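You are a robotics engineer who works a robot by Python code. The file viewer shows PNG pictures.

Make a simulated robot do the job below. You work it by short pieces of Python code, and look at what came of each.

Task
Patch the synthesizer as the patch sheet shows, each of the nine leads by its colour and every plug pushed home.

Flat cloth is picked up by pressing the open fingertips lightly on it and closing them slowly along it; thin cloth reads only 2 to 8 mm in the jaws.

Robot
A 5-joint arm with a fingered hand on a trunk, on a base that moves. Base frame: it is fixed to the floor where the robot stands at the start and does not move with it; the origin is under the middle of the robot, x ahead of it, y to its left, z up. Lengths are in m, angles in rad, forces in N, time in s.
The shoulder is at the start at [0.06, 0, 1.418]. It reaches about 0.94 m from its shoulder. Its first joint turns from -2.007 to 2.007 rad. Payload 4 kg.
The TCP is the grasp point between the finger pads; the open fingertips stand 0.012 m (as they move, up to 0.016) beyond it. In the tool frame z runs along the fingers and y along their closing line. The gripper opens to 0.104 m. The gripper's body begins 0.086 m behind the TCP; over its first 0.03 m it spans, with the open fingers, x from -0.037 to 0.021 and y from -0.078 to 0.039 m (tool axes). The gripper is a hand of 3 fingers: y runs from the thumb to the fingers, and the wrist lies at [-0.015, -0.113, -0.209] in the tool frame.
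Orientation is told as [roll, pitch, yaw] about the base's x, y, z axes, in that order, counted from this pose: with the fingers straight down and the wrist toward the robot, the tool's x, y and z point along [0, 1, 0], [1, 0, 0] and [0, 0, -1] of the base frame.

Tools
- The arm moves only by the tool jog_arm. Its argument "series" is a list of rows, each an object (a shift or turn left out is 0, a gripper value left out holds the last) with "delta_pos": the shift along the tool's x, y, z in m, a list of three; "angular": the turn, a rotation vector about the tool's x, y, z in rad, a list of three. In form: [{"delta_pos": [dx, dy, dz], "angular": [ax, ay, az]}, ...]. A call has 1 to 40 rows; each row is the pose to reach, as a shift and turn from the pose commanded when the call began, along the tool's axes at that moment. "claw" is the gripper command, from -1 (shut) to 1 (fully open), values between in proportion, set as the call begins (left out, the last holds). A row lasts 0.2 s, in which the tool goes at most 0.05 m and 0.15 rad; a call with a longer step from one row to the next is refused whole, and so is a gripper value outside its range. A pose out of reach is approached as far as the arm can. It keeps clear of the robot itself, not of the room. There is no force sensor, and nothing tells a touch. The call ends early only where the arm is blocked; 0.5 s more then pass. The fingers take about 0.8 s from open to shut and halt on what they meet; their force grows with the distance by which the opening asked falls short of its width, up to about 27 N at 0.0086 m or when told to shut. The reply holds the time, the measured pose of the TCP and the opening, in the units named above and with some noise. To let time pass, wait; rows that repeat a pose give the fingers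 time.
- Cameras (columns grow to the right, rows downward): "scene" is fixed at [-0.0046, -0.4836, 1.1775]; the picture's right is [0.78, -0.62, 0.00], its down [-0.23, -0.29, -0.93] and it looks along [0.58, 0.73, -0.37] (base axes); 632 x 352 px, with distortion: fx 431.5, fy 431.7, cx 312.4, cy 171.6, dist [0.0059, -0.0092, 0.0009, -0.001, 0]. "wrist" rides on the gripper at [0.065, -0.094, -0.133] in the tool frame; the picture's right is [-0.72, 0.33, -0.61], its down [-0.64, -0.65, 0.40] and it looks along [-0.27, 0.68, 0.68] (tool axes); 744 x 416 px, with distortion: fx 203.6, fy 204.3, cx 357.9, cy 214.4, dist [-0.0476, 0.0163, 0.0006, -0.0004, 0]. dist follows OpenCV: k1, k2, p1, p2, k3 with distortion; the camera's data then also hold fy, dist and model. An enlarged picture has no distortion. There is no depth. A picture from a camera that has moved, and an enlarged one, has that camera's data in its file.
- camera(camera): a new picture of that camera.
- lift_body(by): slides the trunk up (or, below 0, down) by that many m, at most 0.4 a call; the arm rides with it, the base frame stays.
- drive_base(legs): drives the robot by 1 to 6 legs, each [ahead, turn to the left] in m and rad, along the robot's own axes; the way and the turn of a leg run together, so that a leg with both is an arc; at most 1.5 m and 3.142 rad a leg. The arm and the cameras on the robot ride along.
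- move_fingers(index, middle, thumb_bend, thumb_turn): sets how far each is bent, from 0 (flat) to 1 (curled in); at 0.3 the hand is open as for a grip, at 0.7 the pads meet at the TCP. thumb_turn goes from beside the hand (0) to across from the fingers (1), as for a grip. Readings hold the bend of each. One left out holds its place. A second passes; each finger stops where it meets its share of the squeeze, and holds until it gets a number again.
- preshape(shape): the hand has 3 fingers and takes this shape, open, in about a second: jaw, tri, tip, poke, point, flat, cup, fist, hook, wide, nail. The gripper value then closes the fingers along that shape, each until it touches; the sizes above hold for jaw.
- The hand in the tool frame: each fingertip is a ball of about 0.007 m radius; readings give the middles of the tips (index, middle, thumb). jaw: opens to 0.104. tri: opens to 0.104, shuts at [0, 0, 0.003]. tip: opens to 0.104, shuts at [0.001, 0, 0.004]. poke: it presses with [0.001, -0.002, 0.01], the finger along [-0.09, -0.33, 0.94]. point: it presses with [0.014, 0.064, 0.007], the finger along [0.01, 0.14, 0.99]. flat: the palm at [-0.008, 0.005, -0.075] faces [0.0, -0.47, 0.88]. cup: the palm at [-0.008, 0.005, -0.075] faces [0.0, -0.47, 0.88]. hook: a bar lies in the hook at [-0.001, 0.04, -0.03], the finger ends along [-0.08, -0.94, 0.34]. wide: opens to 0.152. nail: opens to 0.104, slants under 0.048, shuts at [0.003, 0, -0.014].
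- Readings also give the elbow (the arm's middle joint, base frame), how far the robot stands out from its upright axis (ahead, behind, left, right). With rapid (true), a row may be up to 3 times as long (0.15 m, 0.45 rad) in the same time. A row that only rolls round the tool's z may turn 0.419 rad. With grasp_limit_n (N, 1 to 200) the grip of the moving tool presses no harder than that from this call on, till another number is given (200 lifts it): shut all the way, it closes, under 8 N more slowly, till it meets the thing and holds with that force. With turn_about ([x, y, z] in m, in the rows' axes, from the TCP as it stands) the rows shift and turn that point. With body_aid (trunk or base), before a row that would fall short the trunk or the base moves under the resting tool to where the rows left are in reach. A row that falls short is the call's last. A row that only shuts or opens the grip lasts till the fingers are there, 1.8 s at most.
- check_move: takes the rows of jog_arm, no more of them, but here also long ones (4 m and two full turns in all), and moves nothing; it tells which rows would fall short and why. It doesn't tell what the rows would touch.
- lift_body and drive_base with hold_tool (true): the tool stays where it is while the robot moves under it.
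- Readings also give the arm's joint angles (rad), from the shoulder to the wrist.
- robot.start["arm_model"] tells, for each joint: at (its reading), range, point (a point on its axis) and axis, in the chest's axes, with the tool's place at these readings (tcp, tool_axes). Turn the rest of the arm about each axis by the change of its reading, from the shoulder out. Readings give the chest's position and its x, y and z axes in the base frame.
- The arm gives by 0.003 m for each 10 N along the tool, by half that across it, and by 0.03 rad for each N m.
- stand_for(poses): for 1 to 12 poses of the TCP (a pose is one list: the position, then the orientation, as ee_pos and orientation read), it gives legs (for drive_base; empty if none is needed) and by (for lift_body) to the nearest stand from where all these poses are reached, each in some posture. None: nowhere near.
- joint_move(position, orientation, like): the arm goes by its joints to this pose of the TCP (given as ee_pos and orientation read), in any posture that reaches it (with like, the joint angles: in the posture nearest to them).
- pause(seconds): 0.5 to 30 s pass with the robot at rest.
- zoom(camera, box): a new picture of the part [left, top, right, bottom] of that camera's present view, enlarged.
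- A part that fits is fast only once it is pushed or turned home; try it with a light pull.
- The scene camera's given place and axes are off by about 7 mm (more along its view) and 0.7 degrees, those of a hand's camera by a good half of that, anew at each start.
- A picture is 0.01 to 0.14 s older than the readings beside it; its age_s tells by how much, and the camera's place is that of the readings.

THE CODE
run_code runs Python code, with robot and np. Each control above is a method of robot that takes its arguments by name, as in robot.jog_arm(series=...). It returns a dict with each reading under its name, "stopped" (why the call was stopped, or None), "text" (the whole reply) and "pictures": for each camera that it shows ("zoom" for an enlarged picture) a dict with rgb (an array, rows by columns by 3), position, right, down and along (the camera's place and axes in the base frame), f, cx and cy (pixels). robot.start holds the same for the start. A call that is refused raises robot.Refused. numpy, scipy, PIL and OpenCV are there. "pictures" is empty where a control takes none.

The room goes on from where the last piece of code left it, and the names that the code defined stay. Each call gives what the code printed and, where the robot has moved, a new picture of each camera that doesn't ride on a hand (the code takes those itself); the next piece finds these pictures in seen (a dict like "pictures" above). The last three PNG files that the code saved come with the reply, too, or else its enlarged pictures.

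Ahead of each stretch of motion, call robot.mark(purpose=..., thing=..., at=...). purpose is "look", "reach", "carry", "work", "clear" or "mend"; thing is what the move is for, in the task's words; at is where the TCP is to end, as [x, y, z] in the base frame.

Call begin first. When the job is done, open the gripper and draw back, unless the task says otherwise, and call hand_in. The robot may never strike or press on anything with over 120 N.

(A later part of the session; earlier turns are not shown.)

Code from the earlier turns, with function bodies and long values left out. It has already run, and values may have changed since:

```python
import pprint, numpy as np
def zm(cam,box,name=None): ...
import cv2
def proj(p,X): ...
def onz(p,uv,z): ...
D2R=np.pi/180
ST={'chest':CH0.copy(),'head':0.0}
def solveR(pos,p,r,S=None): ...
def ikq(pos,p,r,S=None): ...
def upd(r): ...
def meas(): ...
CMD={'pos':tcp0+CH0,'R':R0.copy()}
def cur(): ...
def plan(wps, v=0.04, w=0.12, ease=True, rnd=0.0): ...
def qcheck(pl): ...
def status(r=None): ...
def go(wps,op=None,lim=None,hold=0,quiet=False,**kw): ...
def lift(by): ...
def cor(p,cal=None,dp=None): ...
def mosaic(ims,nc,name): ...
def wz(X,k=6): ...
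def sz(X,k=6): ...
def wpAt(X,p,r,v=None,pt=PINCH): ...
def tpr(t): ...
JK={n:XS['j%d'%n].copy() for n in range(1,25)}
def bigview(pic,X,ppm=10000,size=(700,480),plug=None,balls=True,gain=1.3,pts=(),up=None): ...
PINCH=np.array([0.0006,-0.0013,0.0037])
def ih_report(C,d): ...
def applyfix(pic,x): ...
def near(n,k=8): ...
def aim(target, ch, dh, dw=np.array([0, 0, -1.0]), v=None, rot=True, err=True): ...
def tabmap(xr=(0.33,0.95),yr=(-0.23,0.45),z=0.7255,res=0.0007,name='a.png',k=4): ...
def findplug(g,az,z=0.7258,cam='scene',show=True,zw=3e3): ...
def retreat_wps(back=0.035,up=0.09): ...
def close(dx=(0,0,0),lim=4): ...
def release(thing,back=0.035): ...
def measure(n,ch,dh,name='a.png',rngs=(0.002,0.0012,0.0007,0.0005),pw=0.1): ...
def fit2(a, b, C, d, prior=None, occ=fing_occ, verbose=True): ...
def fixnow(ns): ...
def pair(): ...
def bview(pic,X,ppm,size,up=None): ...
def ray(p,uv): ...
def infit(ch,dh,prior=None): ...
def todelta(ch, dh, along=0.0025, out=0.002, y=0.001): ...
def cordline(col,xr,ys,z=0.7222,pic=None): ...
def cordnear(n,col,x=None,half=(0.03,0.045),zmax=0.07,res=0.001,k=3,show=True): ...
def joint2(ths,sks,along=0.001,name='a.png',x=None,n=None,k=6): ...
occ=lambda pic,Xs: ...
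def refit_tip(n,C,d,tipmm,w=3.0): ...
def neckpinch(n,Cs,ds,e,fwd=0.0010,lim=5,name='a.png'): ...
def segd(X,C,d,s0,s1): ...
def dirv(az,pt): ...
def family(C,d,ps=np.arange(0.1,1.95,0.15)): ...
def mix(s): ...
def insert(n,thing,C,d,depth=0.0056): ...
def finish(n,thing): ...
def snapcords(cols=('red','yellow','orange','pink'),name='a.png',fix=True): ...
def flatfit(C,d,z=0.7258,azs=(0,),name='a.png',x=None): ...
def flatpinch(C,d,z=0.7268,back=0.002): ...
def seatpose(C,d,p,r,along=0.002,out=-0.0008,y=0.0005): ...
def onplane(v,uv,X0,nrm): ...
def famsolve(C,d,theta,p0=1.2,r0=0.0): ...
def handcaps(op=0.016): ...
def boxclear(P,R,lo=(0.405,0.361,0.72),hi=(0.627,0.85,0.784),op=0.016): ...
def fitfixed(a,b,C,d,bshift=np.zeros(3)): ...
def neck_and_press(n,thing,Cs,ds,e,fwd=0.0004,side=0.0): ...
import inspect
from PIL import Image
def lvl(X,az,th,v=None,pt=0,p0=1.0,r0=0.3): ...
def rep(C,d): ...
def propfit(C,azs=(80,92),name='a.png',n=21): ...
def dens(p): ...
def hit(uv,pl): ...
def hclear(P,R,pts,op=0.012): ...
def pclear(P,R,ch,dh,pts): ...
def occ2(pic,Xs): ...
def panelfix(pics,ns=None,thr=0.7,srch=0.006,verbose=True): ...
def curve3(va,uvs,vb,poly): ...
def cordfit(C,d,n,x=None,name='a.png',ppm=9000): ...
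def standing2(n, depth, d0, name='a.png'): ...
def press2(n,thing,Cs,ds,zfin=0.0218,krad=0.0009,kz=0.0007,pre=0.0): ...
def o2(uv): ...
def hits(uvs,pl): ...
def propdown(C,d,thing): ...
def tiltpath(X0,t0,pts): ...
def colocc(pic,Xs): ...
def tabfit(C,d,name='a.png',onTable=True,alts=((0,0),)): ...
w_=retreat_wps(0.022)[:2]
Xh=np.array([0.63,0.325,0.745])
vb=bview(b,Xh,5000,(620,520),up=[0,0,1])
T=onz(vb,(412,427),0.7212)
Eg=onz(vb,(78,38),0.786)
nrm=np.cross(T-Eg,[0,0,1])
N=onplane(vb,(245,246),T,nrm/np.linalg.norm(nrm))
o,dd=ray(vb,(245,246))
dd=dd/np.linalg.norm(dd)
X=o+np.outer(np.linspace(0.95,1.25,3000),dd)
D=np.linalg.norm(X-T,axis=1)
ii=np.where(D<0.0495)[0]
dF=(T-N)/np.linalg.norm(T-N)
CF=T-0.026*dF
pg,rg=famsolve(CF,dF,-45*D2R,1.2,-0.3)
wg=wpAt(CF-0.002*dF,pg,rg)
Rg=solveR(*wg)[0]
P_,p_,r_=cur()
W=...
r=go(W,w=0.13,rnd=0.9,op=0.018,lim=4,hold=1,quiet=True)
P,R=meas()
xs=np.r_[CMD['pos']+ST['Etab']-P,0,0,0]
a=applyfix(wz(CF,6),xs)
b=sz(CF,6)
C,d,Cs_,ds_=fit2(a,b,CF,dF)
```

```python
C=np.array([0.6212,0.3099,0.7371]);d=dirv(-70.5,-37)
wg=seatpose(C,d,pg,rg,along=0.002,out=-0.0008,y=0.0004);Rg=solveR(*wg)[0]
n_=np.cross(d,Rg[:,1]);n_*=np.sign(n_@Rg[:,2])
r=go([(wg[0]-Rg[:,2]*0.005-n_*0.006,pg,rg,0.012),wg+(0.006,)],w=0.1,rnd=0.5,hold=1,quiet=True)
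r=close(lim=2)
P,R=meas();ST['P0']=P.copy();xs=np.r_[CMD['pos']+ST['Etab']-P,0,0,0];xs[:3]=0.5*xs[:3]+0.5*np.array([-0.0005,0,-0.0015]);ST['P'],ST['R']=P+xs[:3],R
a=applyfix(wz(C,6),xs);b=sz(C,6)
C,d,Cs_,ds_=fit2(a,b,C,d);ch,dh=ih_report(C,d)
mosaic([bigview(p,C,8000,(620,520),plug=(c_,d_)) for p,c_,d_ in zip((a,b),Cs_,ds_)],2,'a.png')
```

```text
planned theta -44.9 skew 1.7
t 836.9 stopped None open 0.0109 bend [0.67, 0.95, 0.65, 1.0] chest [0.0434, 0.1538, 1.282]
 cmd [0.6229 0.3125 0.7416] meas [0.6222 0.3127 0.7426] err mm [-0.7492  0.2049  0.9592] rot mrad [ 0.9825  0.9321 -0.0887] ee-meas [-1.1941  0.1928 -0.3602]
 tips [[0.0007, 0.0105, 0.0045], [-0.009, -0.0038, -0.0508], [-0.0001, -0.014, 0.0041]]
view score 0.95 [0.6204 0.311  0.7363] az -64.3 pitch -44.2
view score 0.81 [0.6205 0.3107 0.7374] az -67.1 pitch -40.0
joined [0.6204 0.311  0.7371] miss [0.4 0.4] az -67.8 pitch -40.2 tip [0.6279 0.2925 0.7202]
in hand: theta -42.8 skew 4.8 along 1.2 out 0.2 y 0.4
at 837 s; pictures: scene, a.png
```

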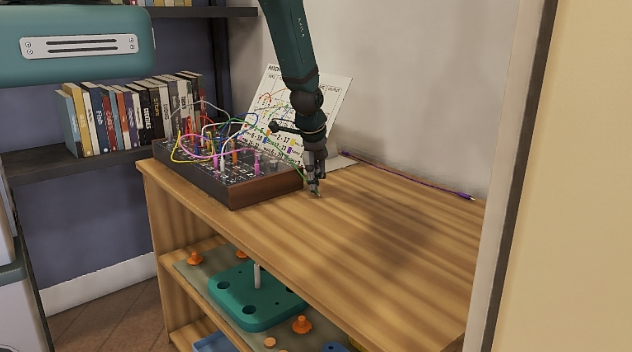

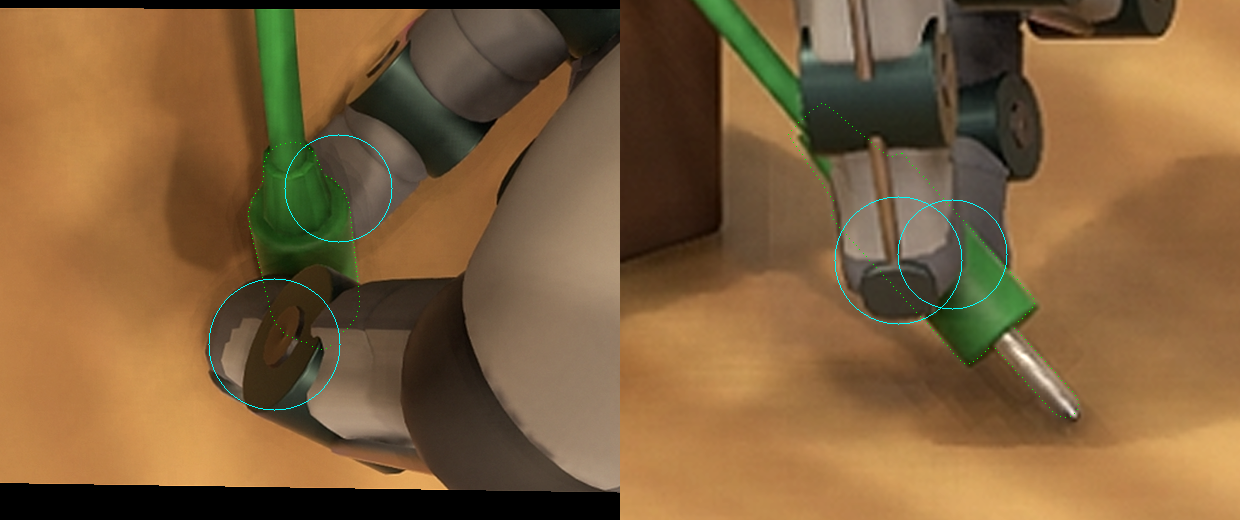

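```python
dx=todelta(ch,dh,along=0.0018,out=-0.0016,y=0.0004);print(dx*1e3)
P_,p_,r_=cur()
r=go([(P_+dx*0.02,p_,r_,0.00003),(P_+dx,p_,r_,0.002)],op=0.016,lim=4,quiet=True)
r=close(lim=2)
P,R=meas();ST['P0']=P.copy();xs=np.r_[CMD['pos']+ST['Etab']-P,0,0,0];xs[:3]=0.5*xs[:3]+0.5*np.array([-0.0005,0,-0.0015]);ST['P'],ST['R']=P+xs[:3],R
a=applyfix(wz(C,6),xs);b=sz(C,6)
C,d,Cs_,ds_=fit2(a,b,C,d);ch,dh=ih_report(C,d)
mosaic([bigview(p,C,8000,(620,520),plug=(c_,d_)) for p,c_,d_ in zip((a,b),Cs_,ds_)],2,'a.png')
```

```text
[-1.2273  1.1924 -0.8684]
t 839.9 stopped None open 0.0124 bend [0.67, 0.95, 0.65, 1.0] chest [0.0434, 0.1538, 1.282]
 cmd [0.6217 0.3137 0.7407] meas [0.6215 0.3131 0.7413] err mm [-0.2133 -0.5482  0.5493] rot mrad [ 1.2856  0.5186 -1.7023] ee-meas [-0.3027  0.4534 -0.682 ]
 tips [[0.0003, 0.0106, 0.0045], [-0.0089, -0.0033, -0.0497], [0.0, -0.0131, 0.002]]
view score 0.93 [0.6214 0.3117 0.7373] az -64.7 pitch -44.4
view score 0.86 [0.6213 0.3107 0.7378] az -69.2 pitch -39.0
joined [0.6217 0.3115 0.7373] miss [0.2 0.2] az -69.0 pitch -39.9 tip [0.6289 0.2928 0.7204]
in hand: theta -42.7 skew 3.8 along 1.3 out -2.1 y 1.6
at 840 s; pictures: scene, a.png
```

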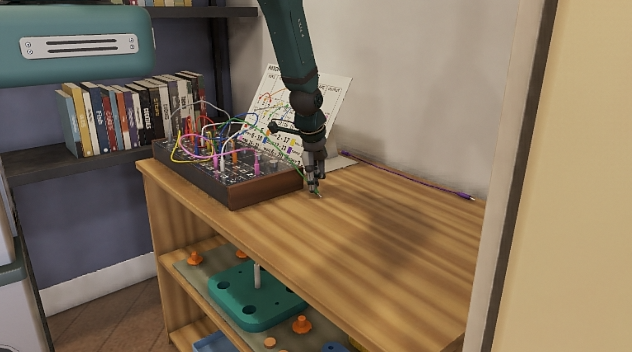

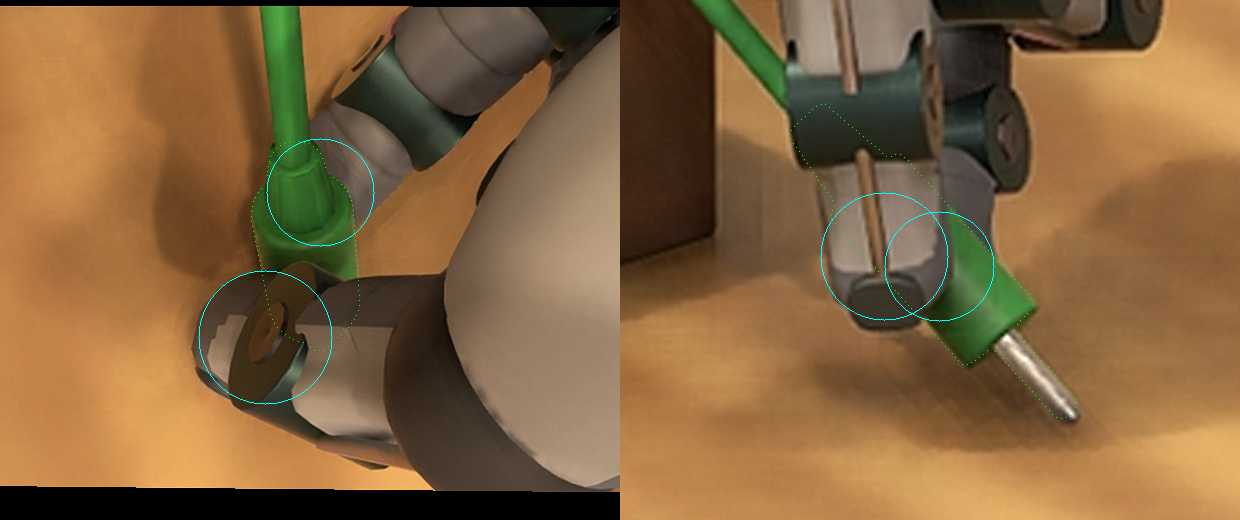

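```python
robot.mark(purpose='carry',thing='green lead, right plug to jack 8',at=[float(v) for v in JK[8]+[0,0,0.045]])
P_,p_,r_=cur();X0=CMD['pos']+CMD['R']@PINCH;pe,re=tpr(44*D2R)
W=[wpAt(X0+[0,-0.001,0.018],*mix(0),0.012),wpAt([0.61,0.322,0.815],*mix(0.12)),wpAt([0.568,0.37,0.89],*mix(0.4)),wpAt([0.508,0.445,0.938],*mix(0.72)),wpAt([0.457,0.535,0.942],*mix(1)),wpAt([0.438,0.628,0.925],*mix(1)),wpAt([0.441,0.685,0.892],*mix(1),0.025),wpAt([0.446,0.694,0.855],*mix(1),0.016)]
pl=plan(W,v=0.03,w=0.11,rnd=1.0);print(len(pl),qcheck(pl))
r=go(W,op=0,lim=5,v=0.03,w=0.11,rnd=1.0,hold=1,quiet=True);print(r['t'],r['opening'],r['fingertips'])
Image.fromarray(robot.camera(camera='wrist')['pictures']['wrist']['rgb']).resize((1488,832),Image.LANCZOS).save('c.png')
ST['occcols']=('pink','orange','yellow','blue');ST['fix0']=np.array([0.0014,-0.0016,-0.0018,0,0,0.])
x=fixnow(near(8,14))
C,d,ch,dh=joint2([-42,-52],[-6,5],along=0.0015,x=x,n=8)
z=zm('scene',[110,60,310,200],'b.png')
```

```text
25 []
845.5 0.0099 [[0.0013, 0.0104, 0.0045], [-0.0081, -0.0034, -0.0557], [0.0001, -0.0117, 0.0015]]
panelfix [8, 11, 4, 15] mm/mrad [ 1.5702 -3.1586 -1.131  -0.6613 -0.0539 -0.0193] rms 0.011489475346082842
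scores [1.79, 1.42, 1.36, 1.11] d [ 0.0164  0.0322 -0.9993] in hand: theta -42.5 skew 1.3 along 0.2 out -2.4 y 0.3
tip-jack [ 1.1466 -2.2622 46.7418]
at 846 s; pictures: scene, c.png, a.png, b.png
```

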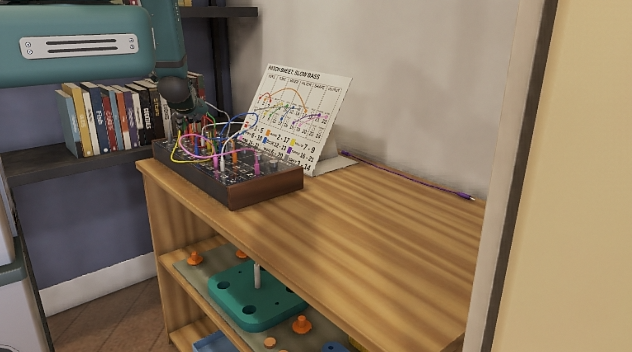

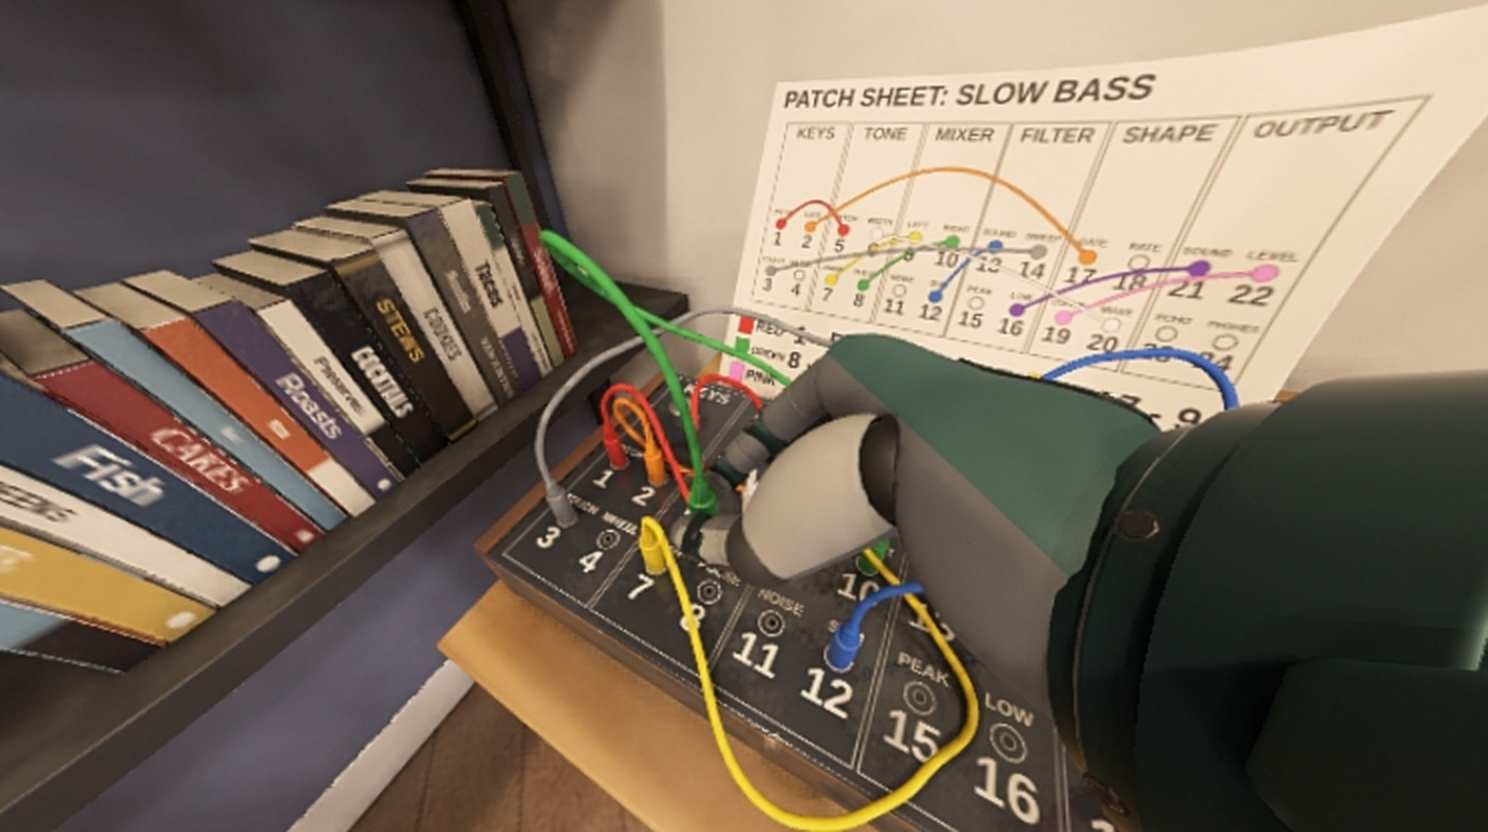

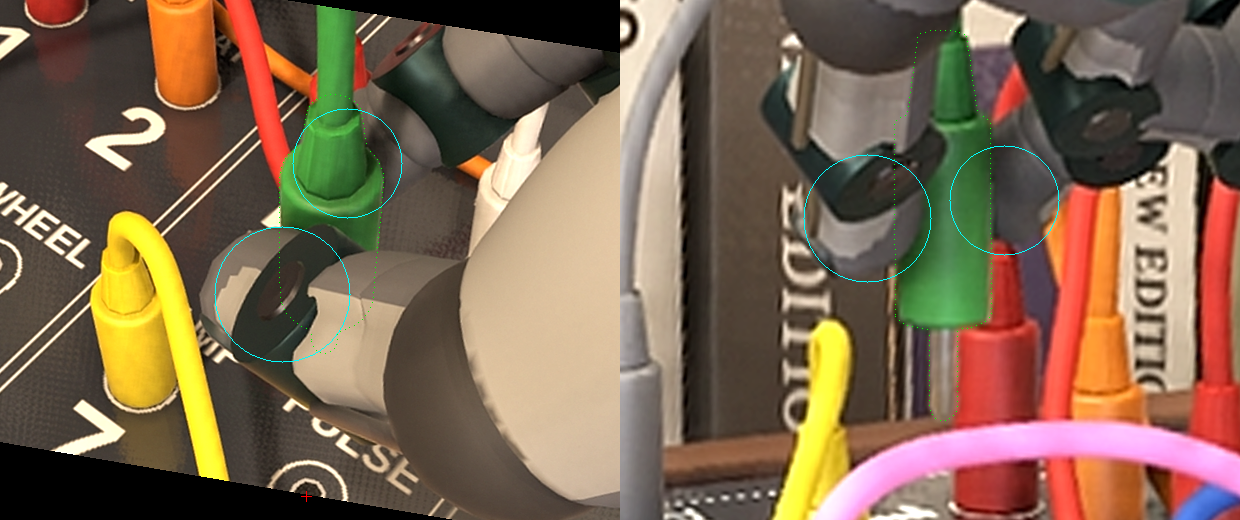

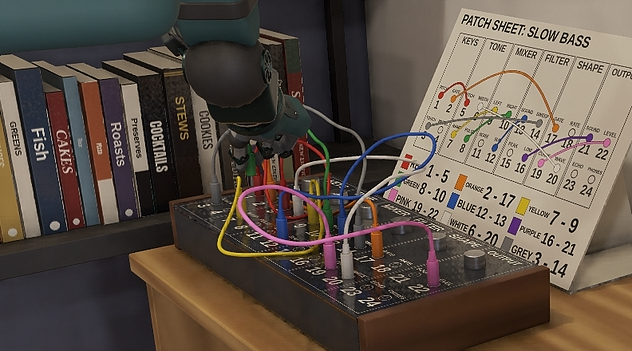

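```python
r=go([aim(JK[8]+[0.001,0,0.013],ch,dh,v=0.014),aim(JK[8]+[0,0,0.003],ch,dh,v=0.007)],w=0.08,hold=1,quiet=True);print(r['t'],r['opening'],r['fingertips'])
C,d,ch,dh=measure(8,ch,dh)
```

```text
846.8 0.0099 [[0.0013, 0.0104, 0.0045], [-0.0081, -0.0034, -0.0557], [0.0001, -0.0117, 0.0015]]
panelfix [4, 15] mm/mrad [ 2.0281 -2.1865 -1.8581 -0.414  -0.0876  0.4815] rms 0.0032574678465824495
cands [(1.65, [-0.9, -1.0, 2.9]), (1.65, [-0.8, -1.0, 2.9]), (1.64, [-0.8, -1.0, 2.9]), (1.64, [-0.9, -1.1, 2.9]), (1.64, [-0.9, -1.1, 2.9])]
tip-jack mm [-0.868  -1.0473  2.9291] d [-0.0158 -0.0046 -0.9999] score 0.86 0.79 true-cmd [ 0.707  -1.8989 -2.3918]
in hand: theta -42.5 skew 0.6 along 0.1 out -2.4 y 0.1
at 847 s; pictures: scene, a.png
```

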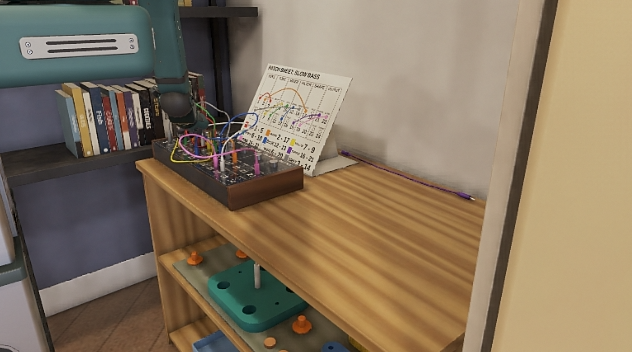

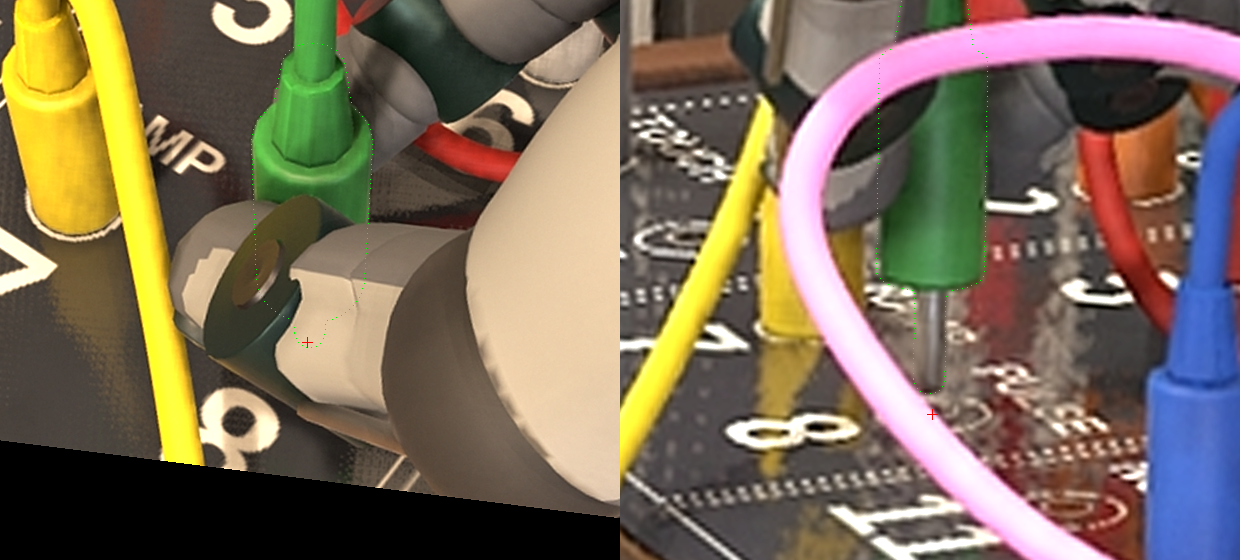

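```python
Cs,ds,e=insert(8,'green lead, right plug',C+[0.0001,0.0002,0],d)
```

```text
t 848.0 stopped None open 0.0099 bend [0.67, 0.99, 0.66, 1.0] chest [0.0432, 0.1537, 1.2821]
 cmd [0.4469 0.6955 0.8055] meas [0.4459 0.6963 0.8075] err mm [-1.0487  0.8085  2.0402] rot mrad [ 2.8977  3.6346 -3.2964] ee-meas [ 0.2347 -1.2246 -2.6143]
 tips [[0.0013, 0.0104, 0.0045], [-0.0081, -0.0034, -0.0557], [0.0009, -0.0116, 0.0026]]
panelfix [4, 15] mm/mrad [ 2.0778 -2.4373 -2.9418 -0.5534 -0.0869  0.4772] rms 0.005979302041243783
cands [(1.71, [-0.014, -0.007]), (1.71, [-0.014, -0.007]), (1.71, [-0.012, -0.006]), (1.7, [-0.009, -0.004]), (1.7, [-0.008, -0.002]), (1.2, [0.033, 0.1]), (1.16, [-0.043, -0.096])]
gap mm 10.2 lean [-0.0141 -0.0072 -0.9999] C-jack [ 0.3509  0.2182 22.8783]
in hand: theta -42.8 skew 0.6 along -0.7 out -2.4 y -0.2
panelfix [4, 15] mm/mrad [ 2.6975 -1.781  -1.6494  0.2689 -0.1981 -0.8526] rms 0.005499028651134265
cands [(1.69, [-0.021, 0.022]), (1.69, [-0.02, 0.023]), (1.68, [-0.02, 0.023]), (1.13, [-0.194, -0.418]), (1.08, [-0.108, -0.201]), (1.07, [-0.109, -0.202]), (0.77, [-0.034, -0.395])]
gap mm 9.8 lean [-0.021   0.0219 -0.9995] C-jack [ 0.6703 -0.5266 22.5079]
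neck err: fwd -1.0 side -0.4 up -0.4
at 850 s; pictures: scene, b.png, a.png
```

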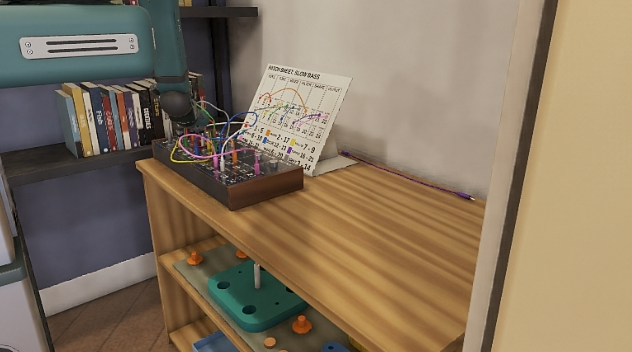

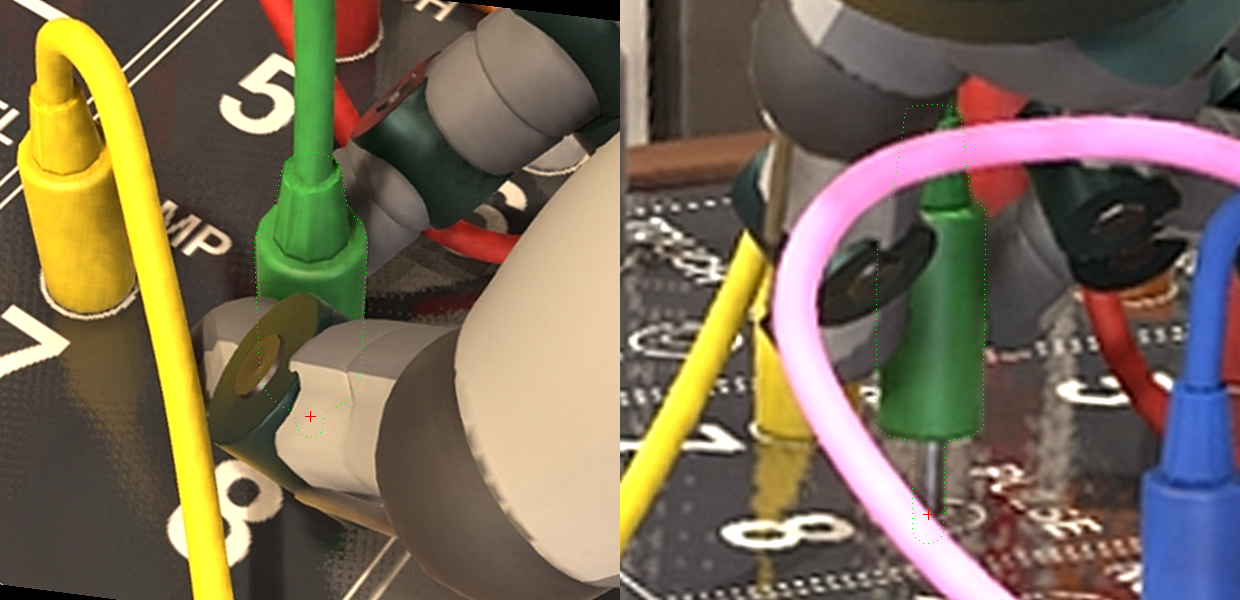

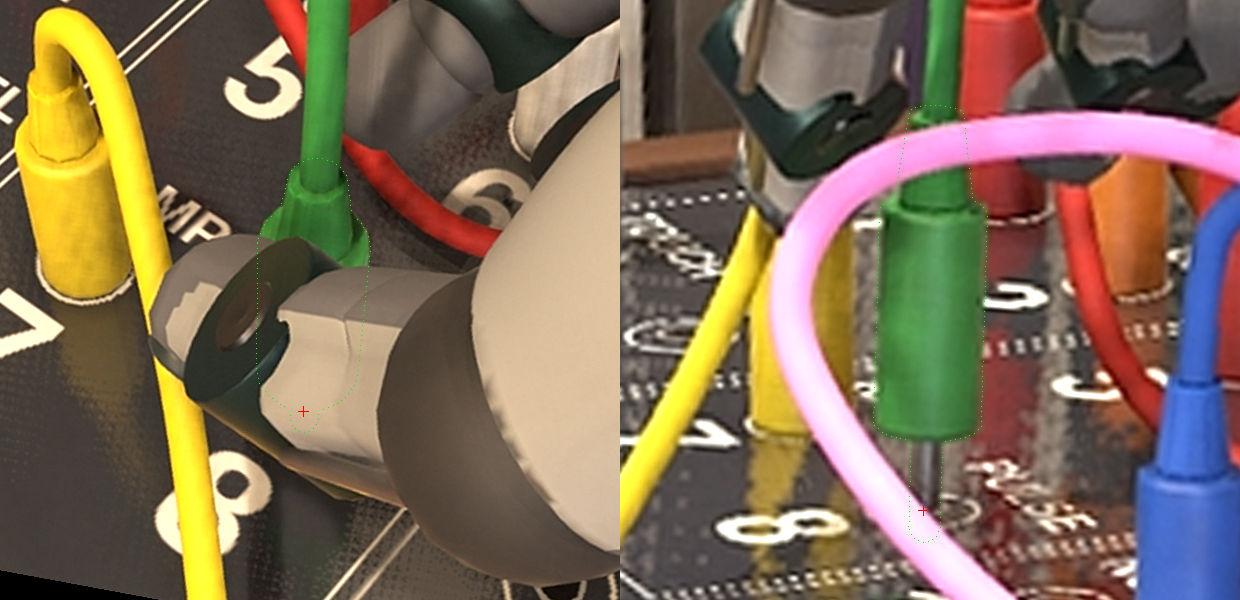

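```python
Cs,ds,e=neck_and_press(8,'green lead, right plug',Cs,ds,e+[0,0,0.0005],fwd=0.0003,side=0.0)
```

```text
neck pinch 16.9 [[0.001, 0.0059, 0.0038], [-0.009, -0.0026, -0.0488], [0.0003, -0.011, 0.0033]]
panelfix [11, 4, 15] mm/mrad [ 2.1016 -1.5603 -2.926  -0.2746 -0.1399 -0.3135] rms 0.012610768438042489
cands [(1.64, [0.019, 0.048]), (1.63, [0.019, 0.051]), (1.62, [0.021, 0.054]), (1.62, [0.022, 0.055]), (1.61, [0.023, 0.06]), (1.61, [0.021, 0.055]), (1.61, [0.022, 0.058])]
gap mm 10.0 lean [ 0.0185  0.0482 -0.9987] C-jack [-0.4543 -1.0512 22.6983]
neck err: fwd -1.2 side -1.6 up -1.0
None [[0.0012, 0.0046, 0.0043], [-0.0086, -0.0036, -0.0578], [0.0036, -0.0106, 0.0028]]
pinch-jack [ 1.4204  1.2593 28.5536] true-cmd [ 1.6605 -0.7913  5.538 ] chest tilt 0.0006 0.0009
deflection 6.7 pinch height 28.6
pinch-jack [ 0.619   0.0938 31.7797] true-cmd [ 0.8653 -1.9397 -1.9523] chest tilt -0.0001 -0.0003
at 855 s; pictures: scene, b.png, a.png
```

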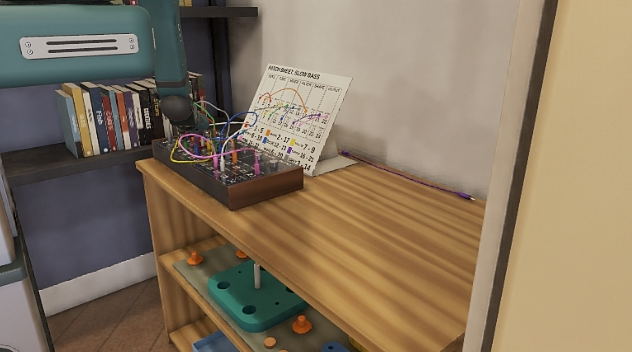

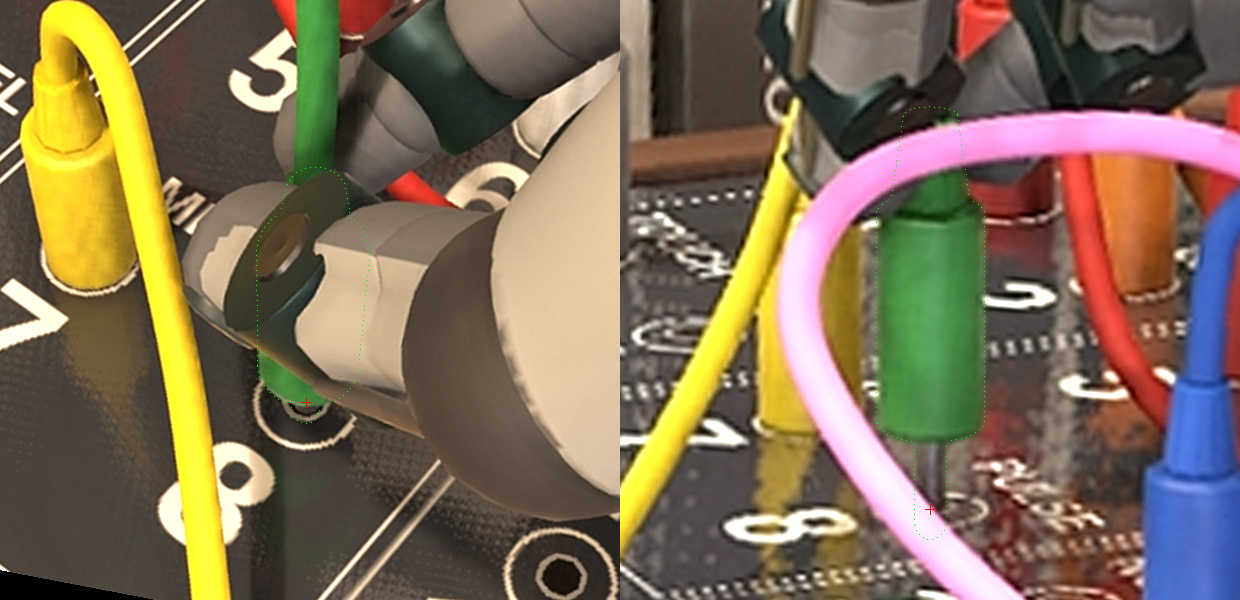

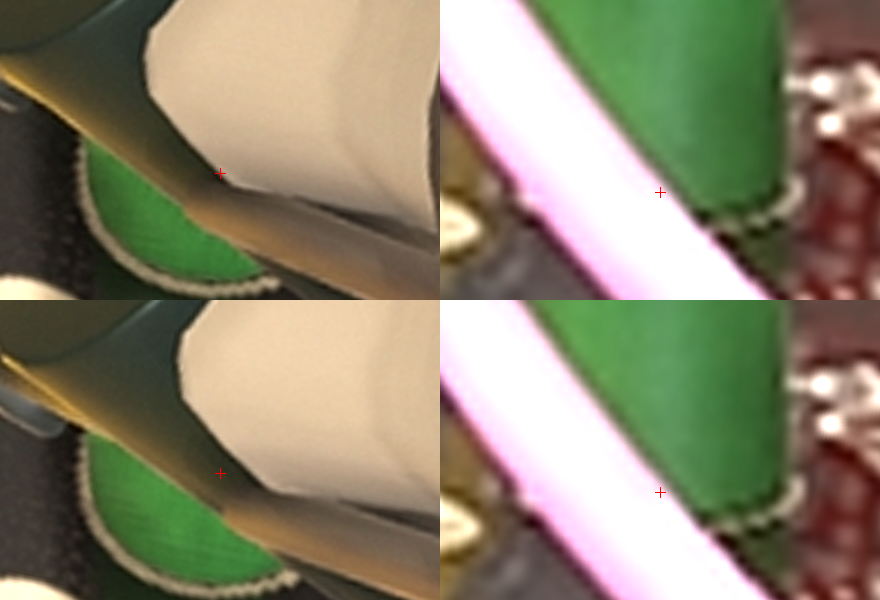

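```python
r=release('green lead, right plug in jack 8',0.028)
Image.fromarray(robot.camera(camera='wrist')['pictures']['wrist']['rgb']).resize((1488,832),Image.LANCZOS).save('c.png')
T=tabmap(xr=(0.62,0.98),yr=(-0.02,0.58),res=0.0005,name='a.png',k=5)
ST['occcols']=()
b1=sz(np.array([0.89,0.47,0.727]),6);b2=sz(np.array([0.91,0.075,0.727]),6)
mosaic([np.clip(bview(p,X,5000,(620,420),up=[0,0,1])['rgb']*1.5,0,255).astype(np.uint8) for p,X in ((b1,np.array([0.89,0.47,0.727])),(b2,np.array([0.91,0.075,0.727])))],2,'b.png')
```

```text
at 856 s; pictures: scene, c.png, a.png, b.png
```

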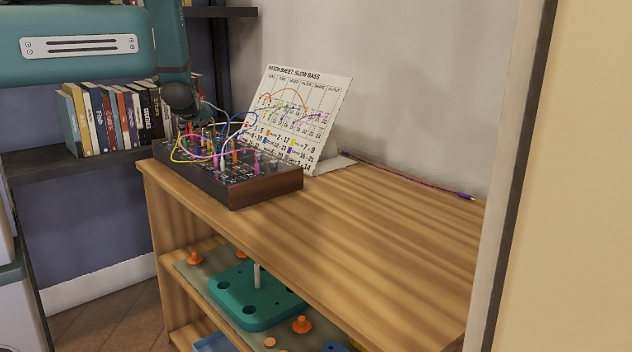

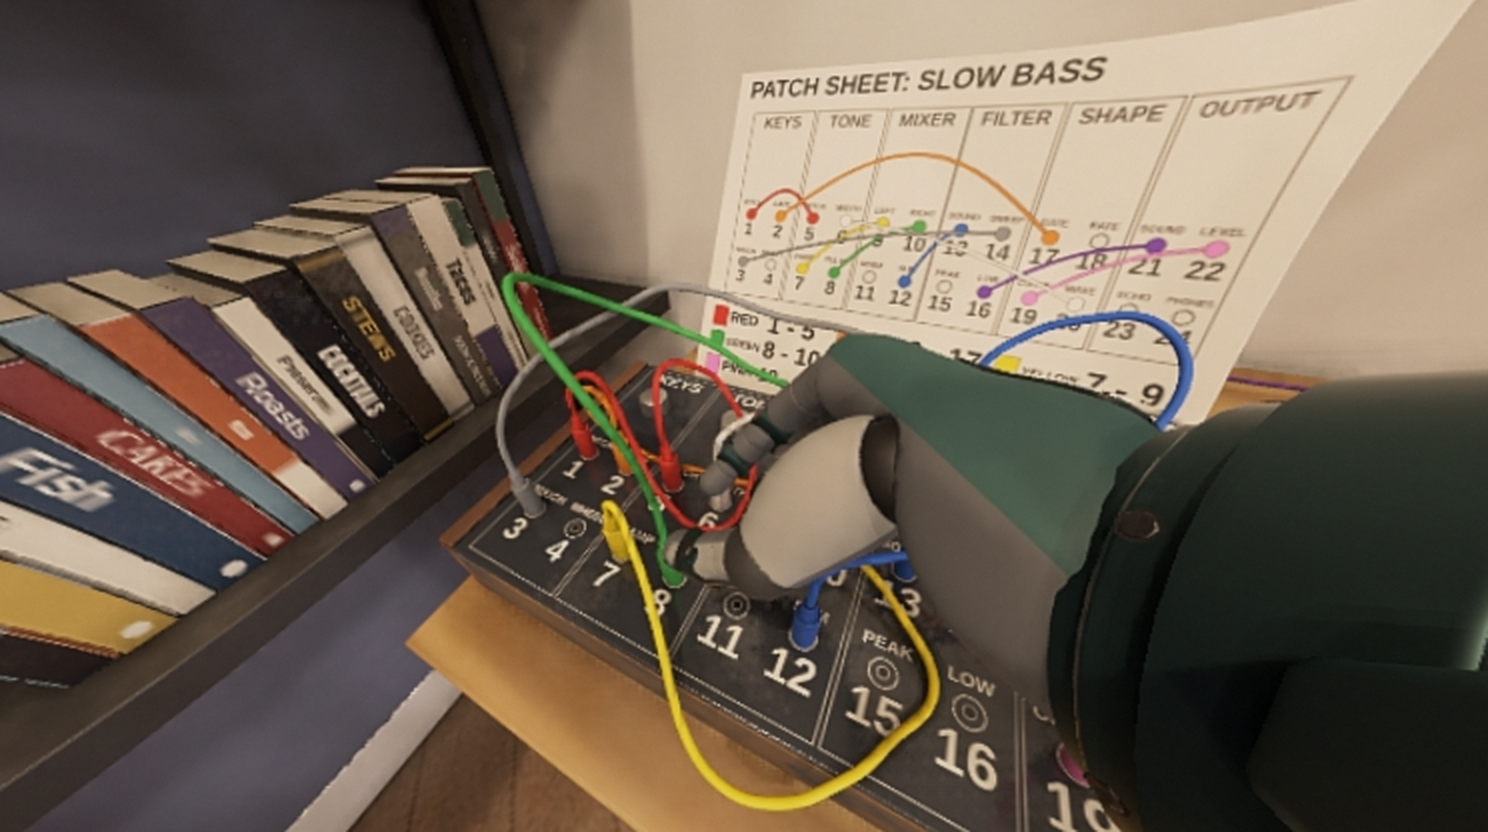

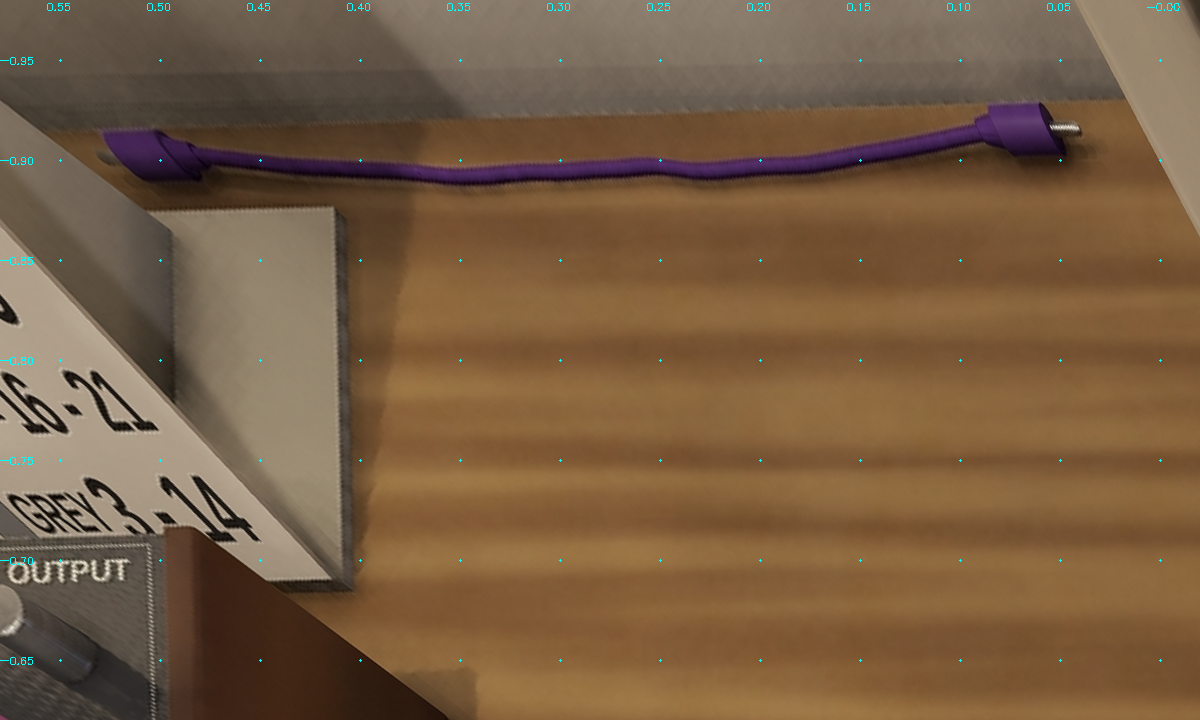

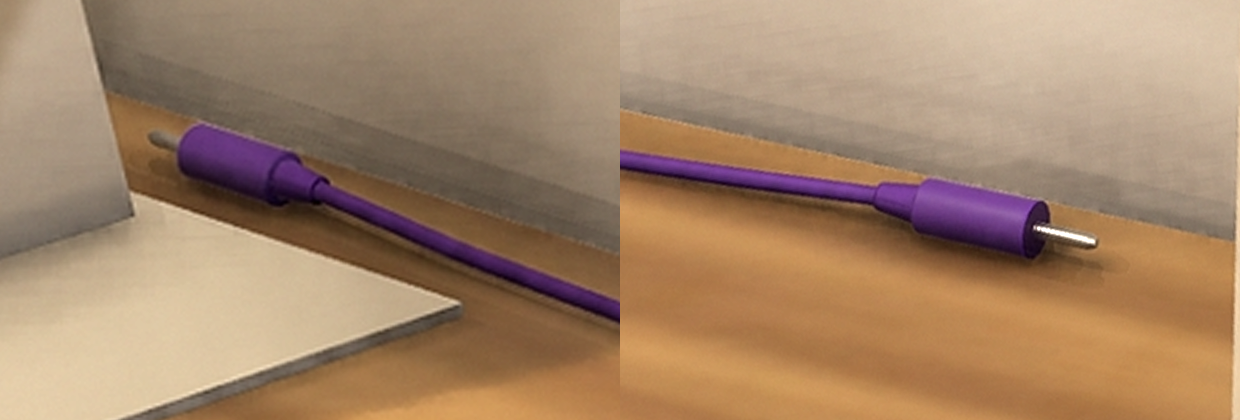

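```python
CP,dP,im=findplug([0.915,0.067],-82)
vb2=bview(b2,np.array([0.91,0.075,0.727]),5000,(620,420),up=[0,0,1]);vb1=bview(b1,np.array([0.89,0.47,0.727]),5000,(620,420),up=[0,0,1])
print('back edge',[np.round(onz(vb2,uv,0.72),4) for uv in ((5,108),(250,158),(480,212),(600,238))],[np.round(onz(vb1,uv,0.72),4) for uv in ((115,90),(400,183),(610,252))])
print('stand corner',onz(vb1,(461,304),0.724),'L plug',onz(vb1,(240,165),0.7258))
Image.fromarray(im).save('a.png')
ch0=ST['chest'].copy()
TIPP=np.array([0.0016,0.0003,0.0034])
for zc in (1.18,1.15,1.13):
    ST['chest']=np.r_[ch0[:2],zc];out=[]
    for X,p in (([0.929,0.072,0.733],0.22),([0.929,0.072,0.76],0.22),([0.86,0.075,0.733],0.22),([0.85,0.07,0.727],0.92),([0.87,0.07,0.727],0.92),([0.5,-0.07,0.74],0.92),([0.79,0.26,0.727],0.7)):
        w_=wpAt(X,p,0.0,pt=TIPP);out.append(qcheck([(w_[0],solveR(*w_)[0],p,0.0)]))
    print(zc,out)
ST['chest']=ch0
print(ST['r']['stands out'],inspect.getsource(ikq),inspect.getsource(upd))
```

```text
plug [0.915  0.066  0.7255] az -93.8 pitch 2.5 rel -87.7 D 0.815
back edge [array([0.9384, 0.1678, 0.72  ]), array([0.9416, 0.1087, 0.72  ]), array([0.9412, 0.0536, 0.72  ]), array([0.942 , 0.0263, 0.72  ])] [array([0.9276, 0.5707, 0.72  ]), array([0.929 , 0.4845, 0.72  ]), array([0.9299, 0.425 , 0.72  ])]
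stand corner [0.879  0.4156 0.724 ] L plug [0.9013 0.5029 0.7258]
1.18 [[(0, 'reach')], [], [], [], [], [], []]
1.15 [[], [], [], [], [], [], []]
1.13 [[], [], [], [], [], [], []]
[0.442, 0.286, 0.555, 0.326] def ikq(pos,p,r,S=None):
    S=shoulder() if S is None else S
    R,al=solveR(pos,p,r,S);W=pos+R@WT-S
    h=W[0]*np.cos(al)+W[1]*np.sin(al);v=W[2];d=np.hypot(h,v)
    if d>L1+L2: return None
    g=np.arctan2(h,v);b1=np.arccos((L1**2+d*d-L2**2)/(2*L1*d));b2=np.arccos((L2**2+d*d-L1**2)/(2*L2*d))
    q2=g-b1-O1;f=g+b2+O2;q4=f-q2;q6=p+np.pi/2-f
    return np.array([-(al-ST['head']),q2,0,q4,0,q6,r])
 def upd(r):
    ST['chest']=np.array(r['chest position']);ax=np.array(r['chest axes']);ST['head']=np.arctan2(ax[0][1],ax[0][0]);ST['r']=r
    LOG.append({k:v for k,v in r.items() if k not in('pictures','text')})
at 856 s; pictures: a.png
```

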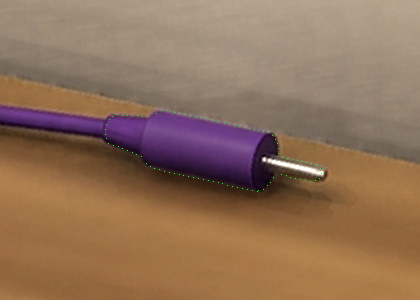

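```python
robot.mark(purpose='reach',thing='purple lead, right plug by the wall',at=[0.93,0.07,0.735])
P_,p_,r_=cur()
W=[(P_+[-0.035,-0.012,0.04],p_,r_,0.03),wpAt([0.395,0.63,0.96],*tpr(30*D2R),0.042),wpAt([0.42,0.50,0.995],*tpr(14*D2R),0.048),(np.array([0.52,0.33,1.0]),0.78,0.12,0.048),(np.array([0.64,0.17,0.995]),0.5,0.0,0.048)]
r=go(W,w=0.13,rnd=1.0,quiet=True)
r=robot.preshape(shape='poke');upd(r);print(r['fingertips'],r['stopped'])
r=lift(-0.14);status(r)
Image.fromarray(robot.camera(camera='wrist')['pictures']['wrist']['rgb']).resize((1488,832),Image.LANCZOS).save('c.png')
z=zm('scene',[200,60,500,260],'b.png')
```

```text
[[0.0022, 0.0049, 0.0043], [-0.0092, -0.003, -0.0442], [0.0112, 0.002, -0.0391]] None
t 864.4 stopped None open 0.0002 bend [0.71, 0.93, 1.0, 1.0] chest [0.0426, 0.1545, 1.1408]
 cmd [0.64  0.17  0.855] meas [0.6406 0.1709 0.8571] err mm [0.5844 0.9323 2.1309] rot mrad [0.209  3.5107 4.4398] ee-meas [ 0.0156 -0.8323 -0.5309]
 tips [[0.0015, 0.0004, 0.0025], [-0.0101, -0.0031, -0.0473], [0.0062, -0.0026, -0.0407]]
at 864 s; pictures: scene, c.png, b.png
```

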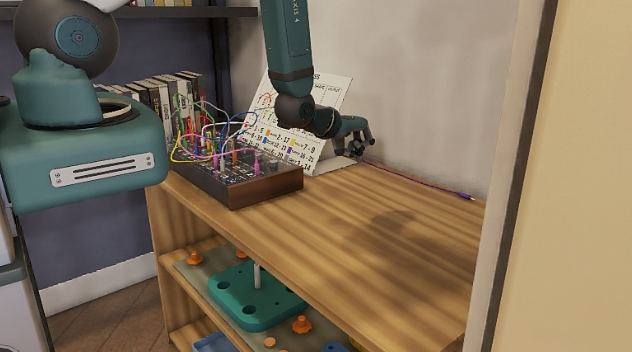

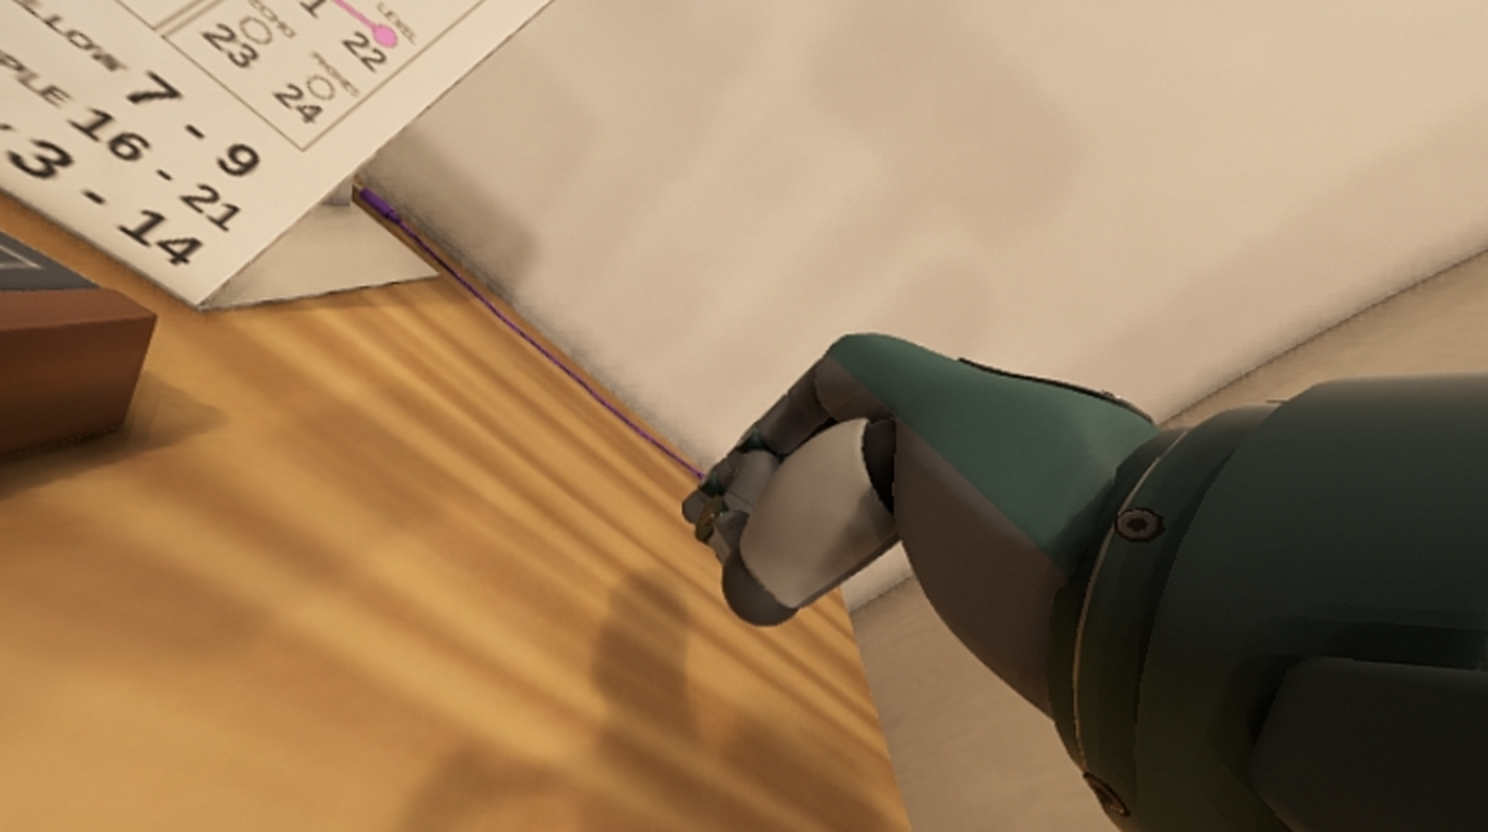

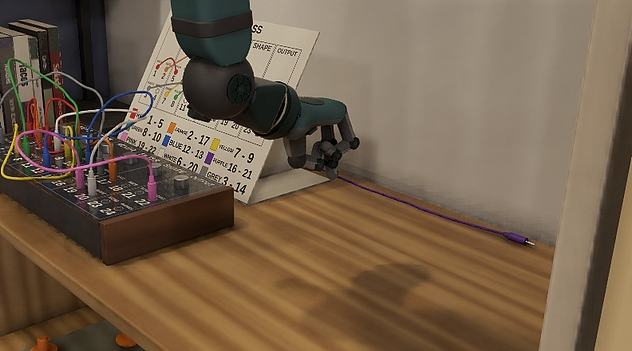

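```python
P,R=meas();ST['P'],ST['R']=P,R
Xv=P+R@np.array([0,-0.01,-0.035]);a=wz(Xv,2);b=sz(Xv,6)
va=bview(a,Xv,3500,(620,560));vb=bview(b,Xv,4500,(620,560),up=[0,0,1])
def grid(v,img):
    img=np.clip(img*1.4,0,255).astype(np.uint8).copy()
    for y in np.arange(-0.06,0.061,0.02):
        for z in np.arange(-0.10,0.021,0.02):
            u,w=proj(v,P+R@np.array([0,y,z]))[0];cv2.circle(img,(int(u),int(w)),2,(0,255,255) if abs(y)>1e-6 and abs(z)>1e-6 else (255,0,0),-1)
    return img
mosaic([grid(va,va['rgb']),grid(vb,vb['rgb'])],2,'a.png')
wf=cor(robot.camera(camera='wrist')['pictures']['wrist'])
print('table right edge',[np.round(onz(wf,(u/2,v/2),0.72),3) for u,v in ((848,612),(880,720),(910,828))])
```

```text
table right edge [array([ 0.903, -0.199,  0.72 ]), array([ 0.764, -0.205,  0.72 ]), array([ 0.674, -0.204,  0.72 ])]
at 864 s; pictures: a.png
```

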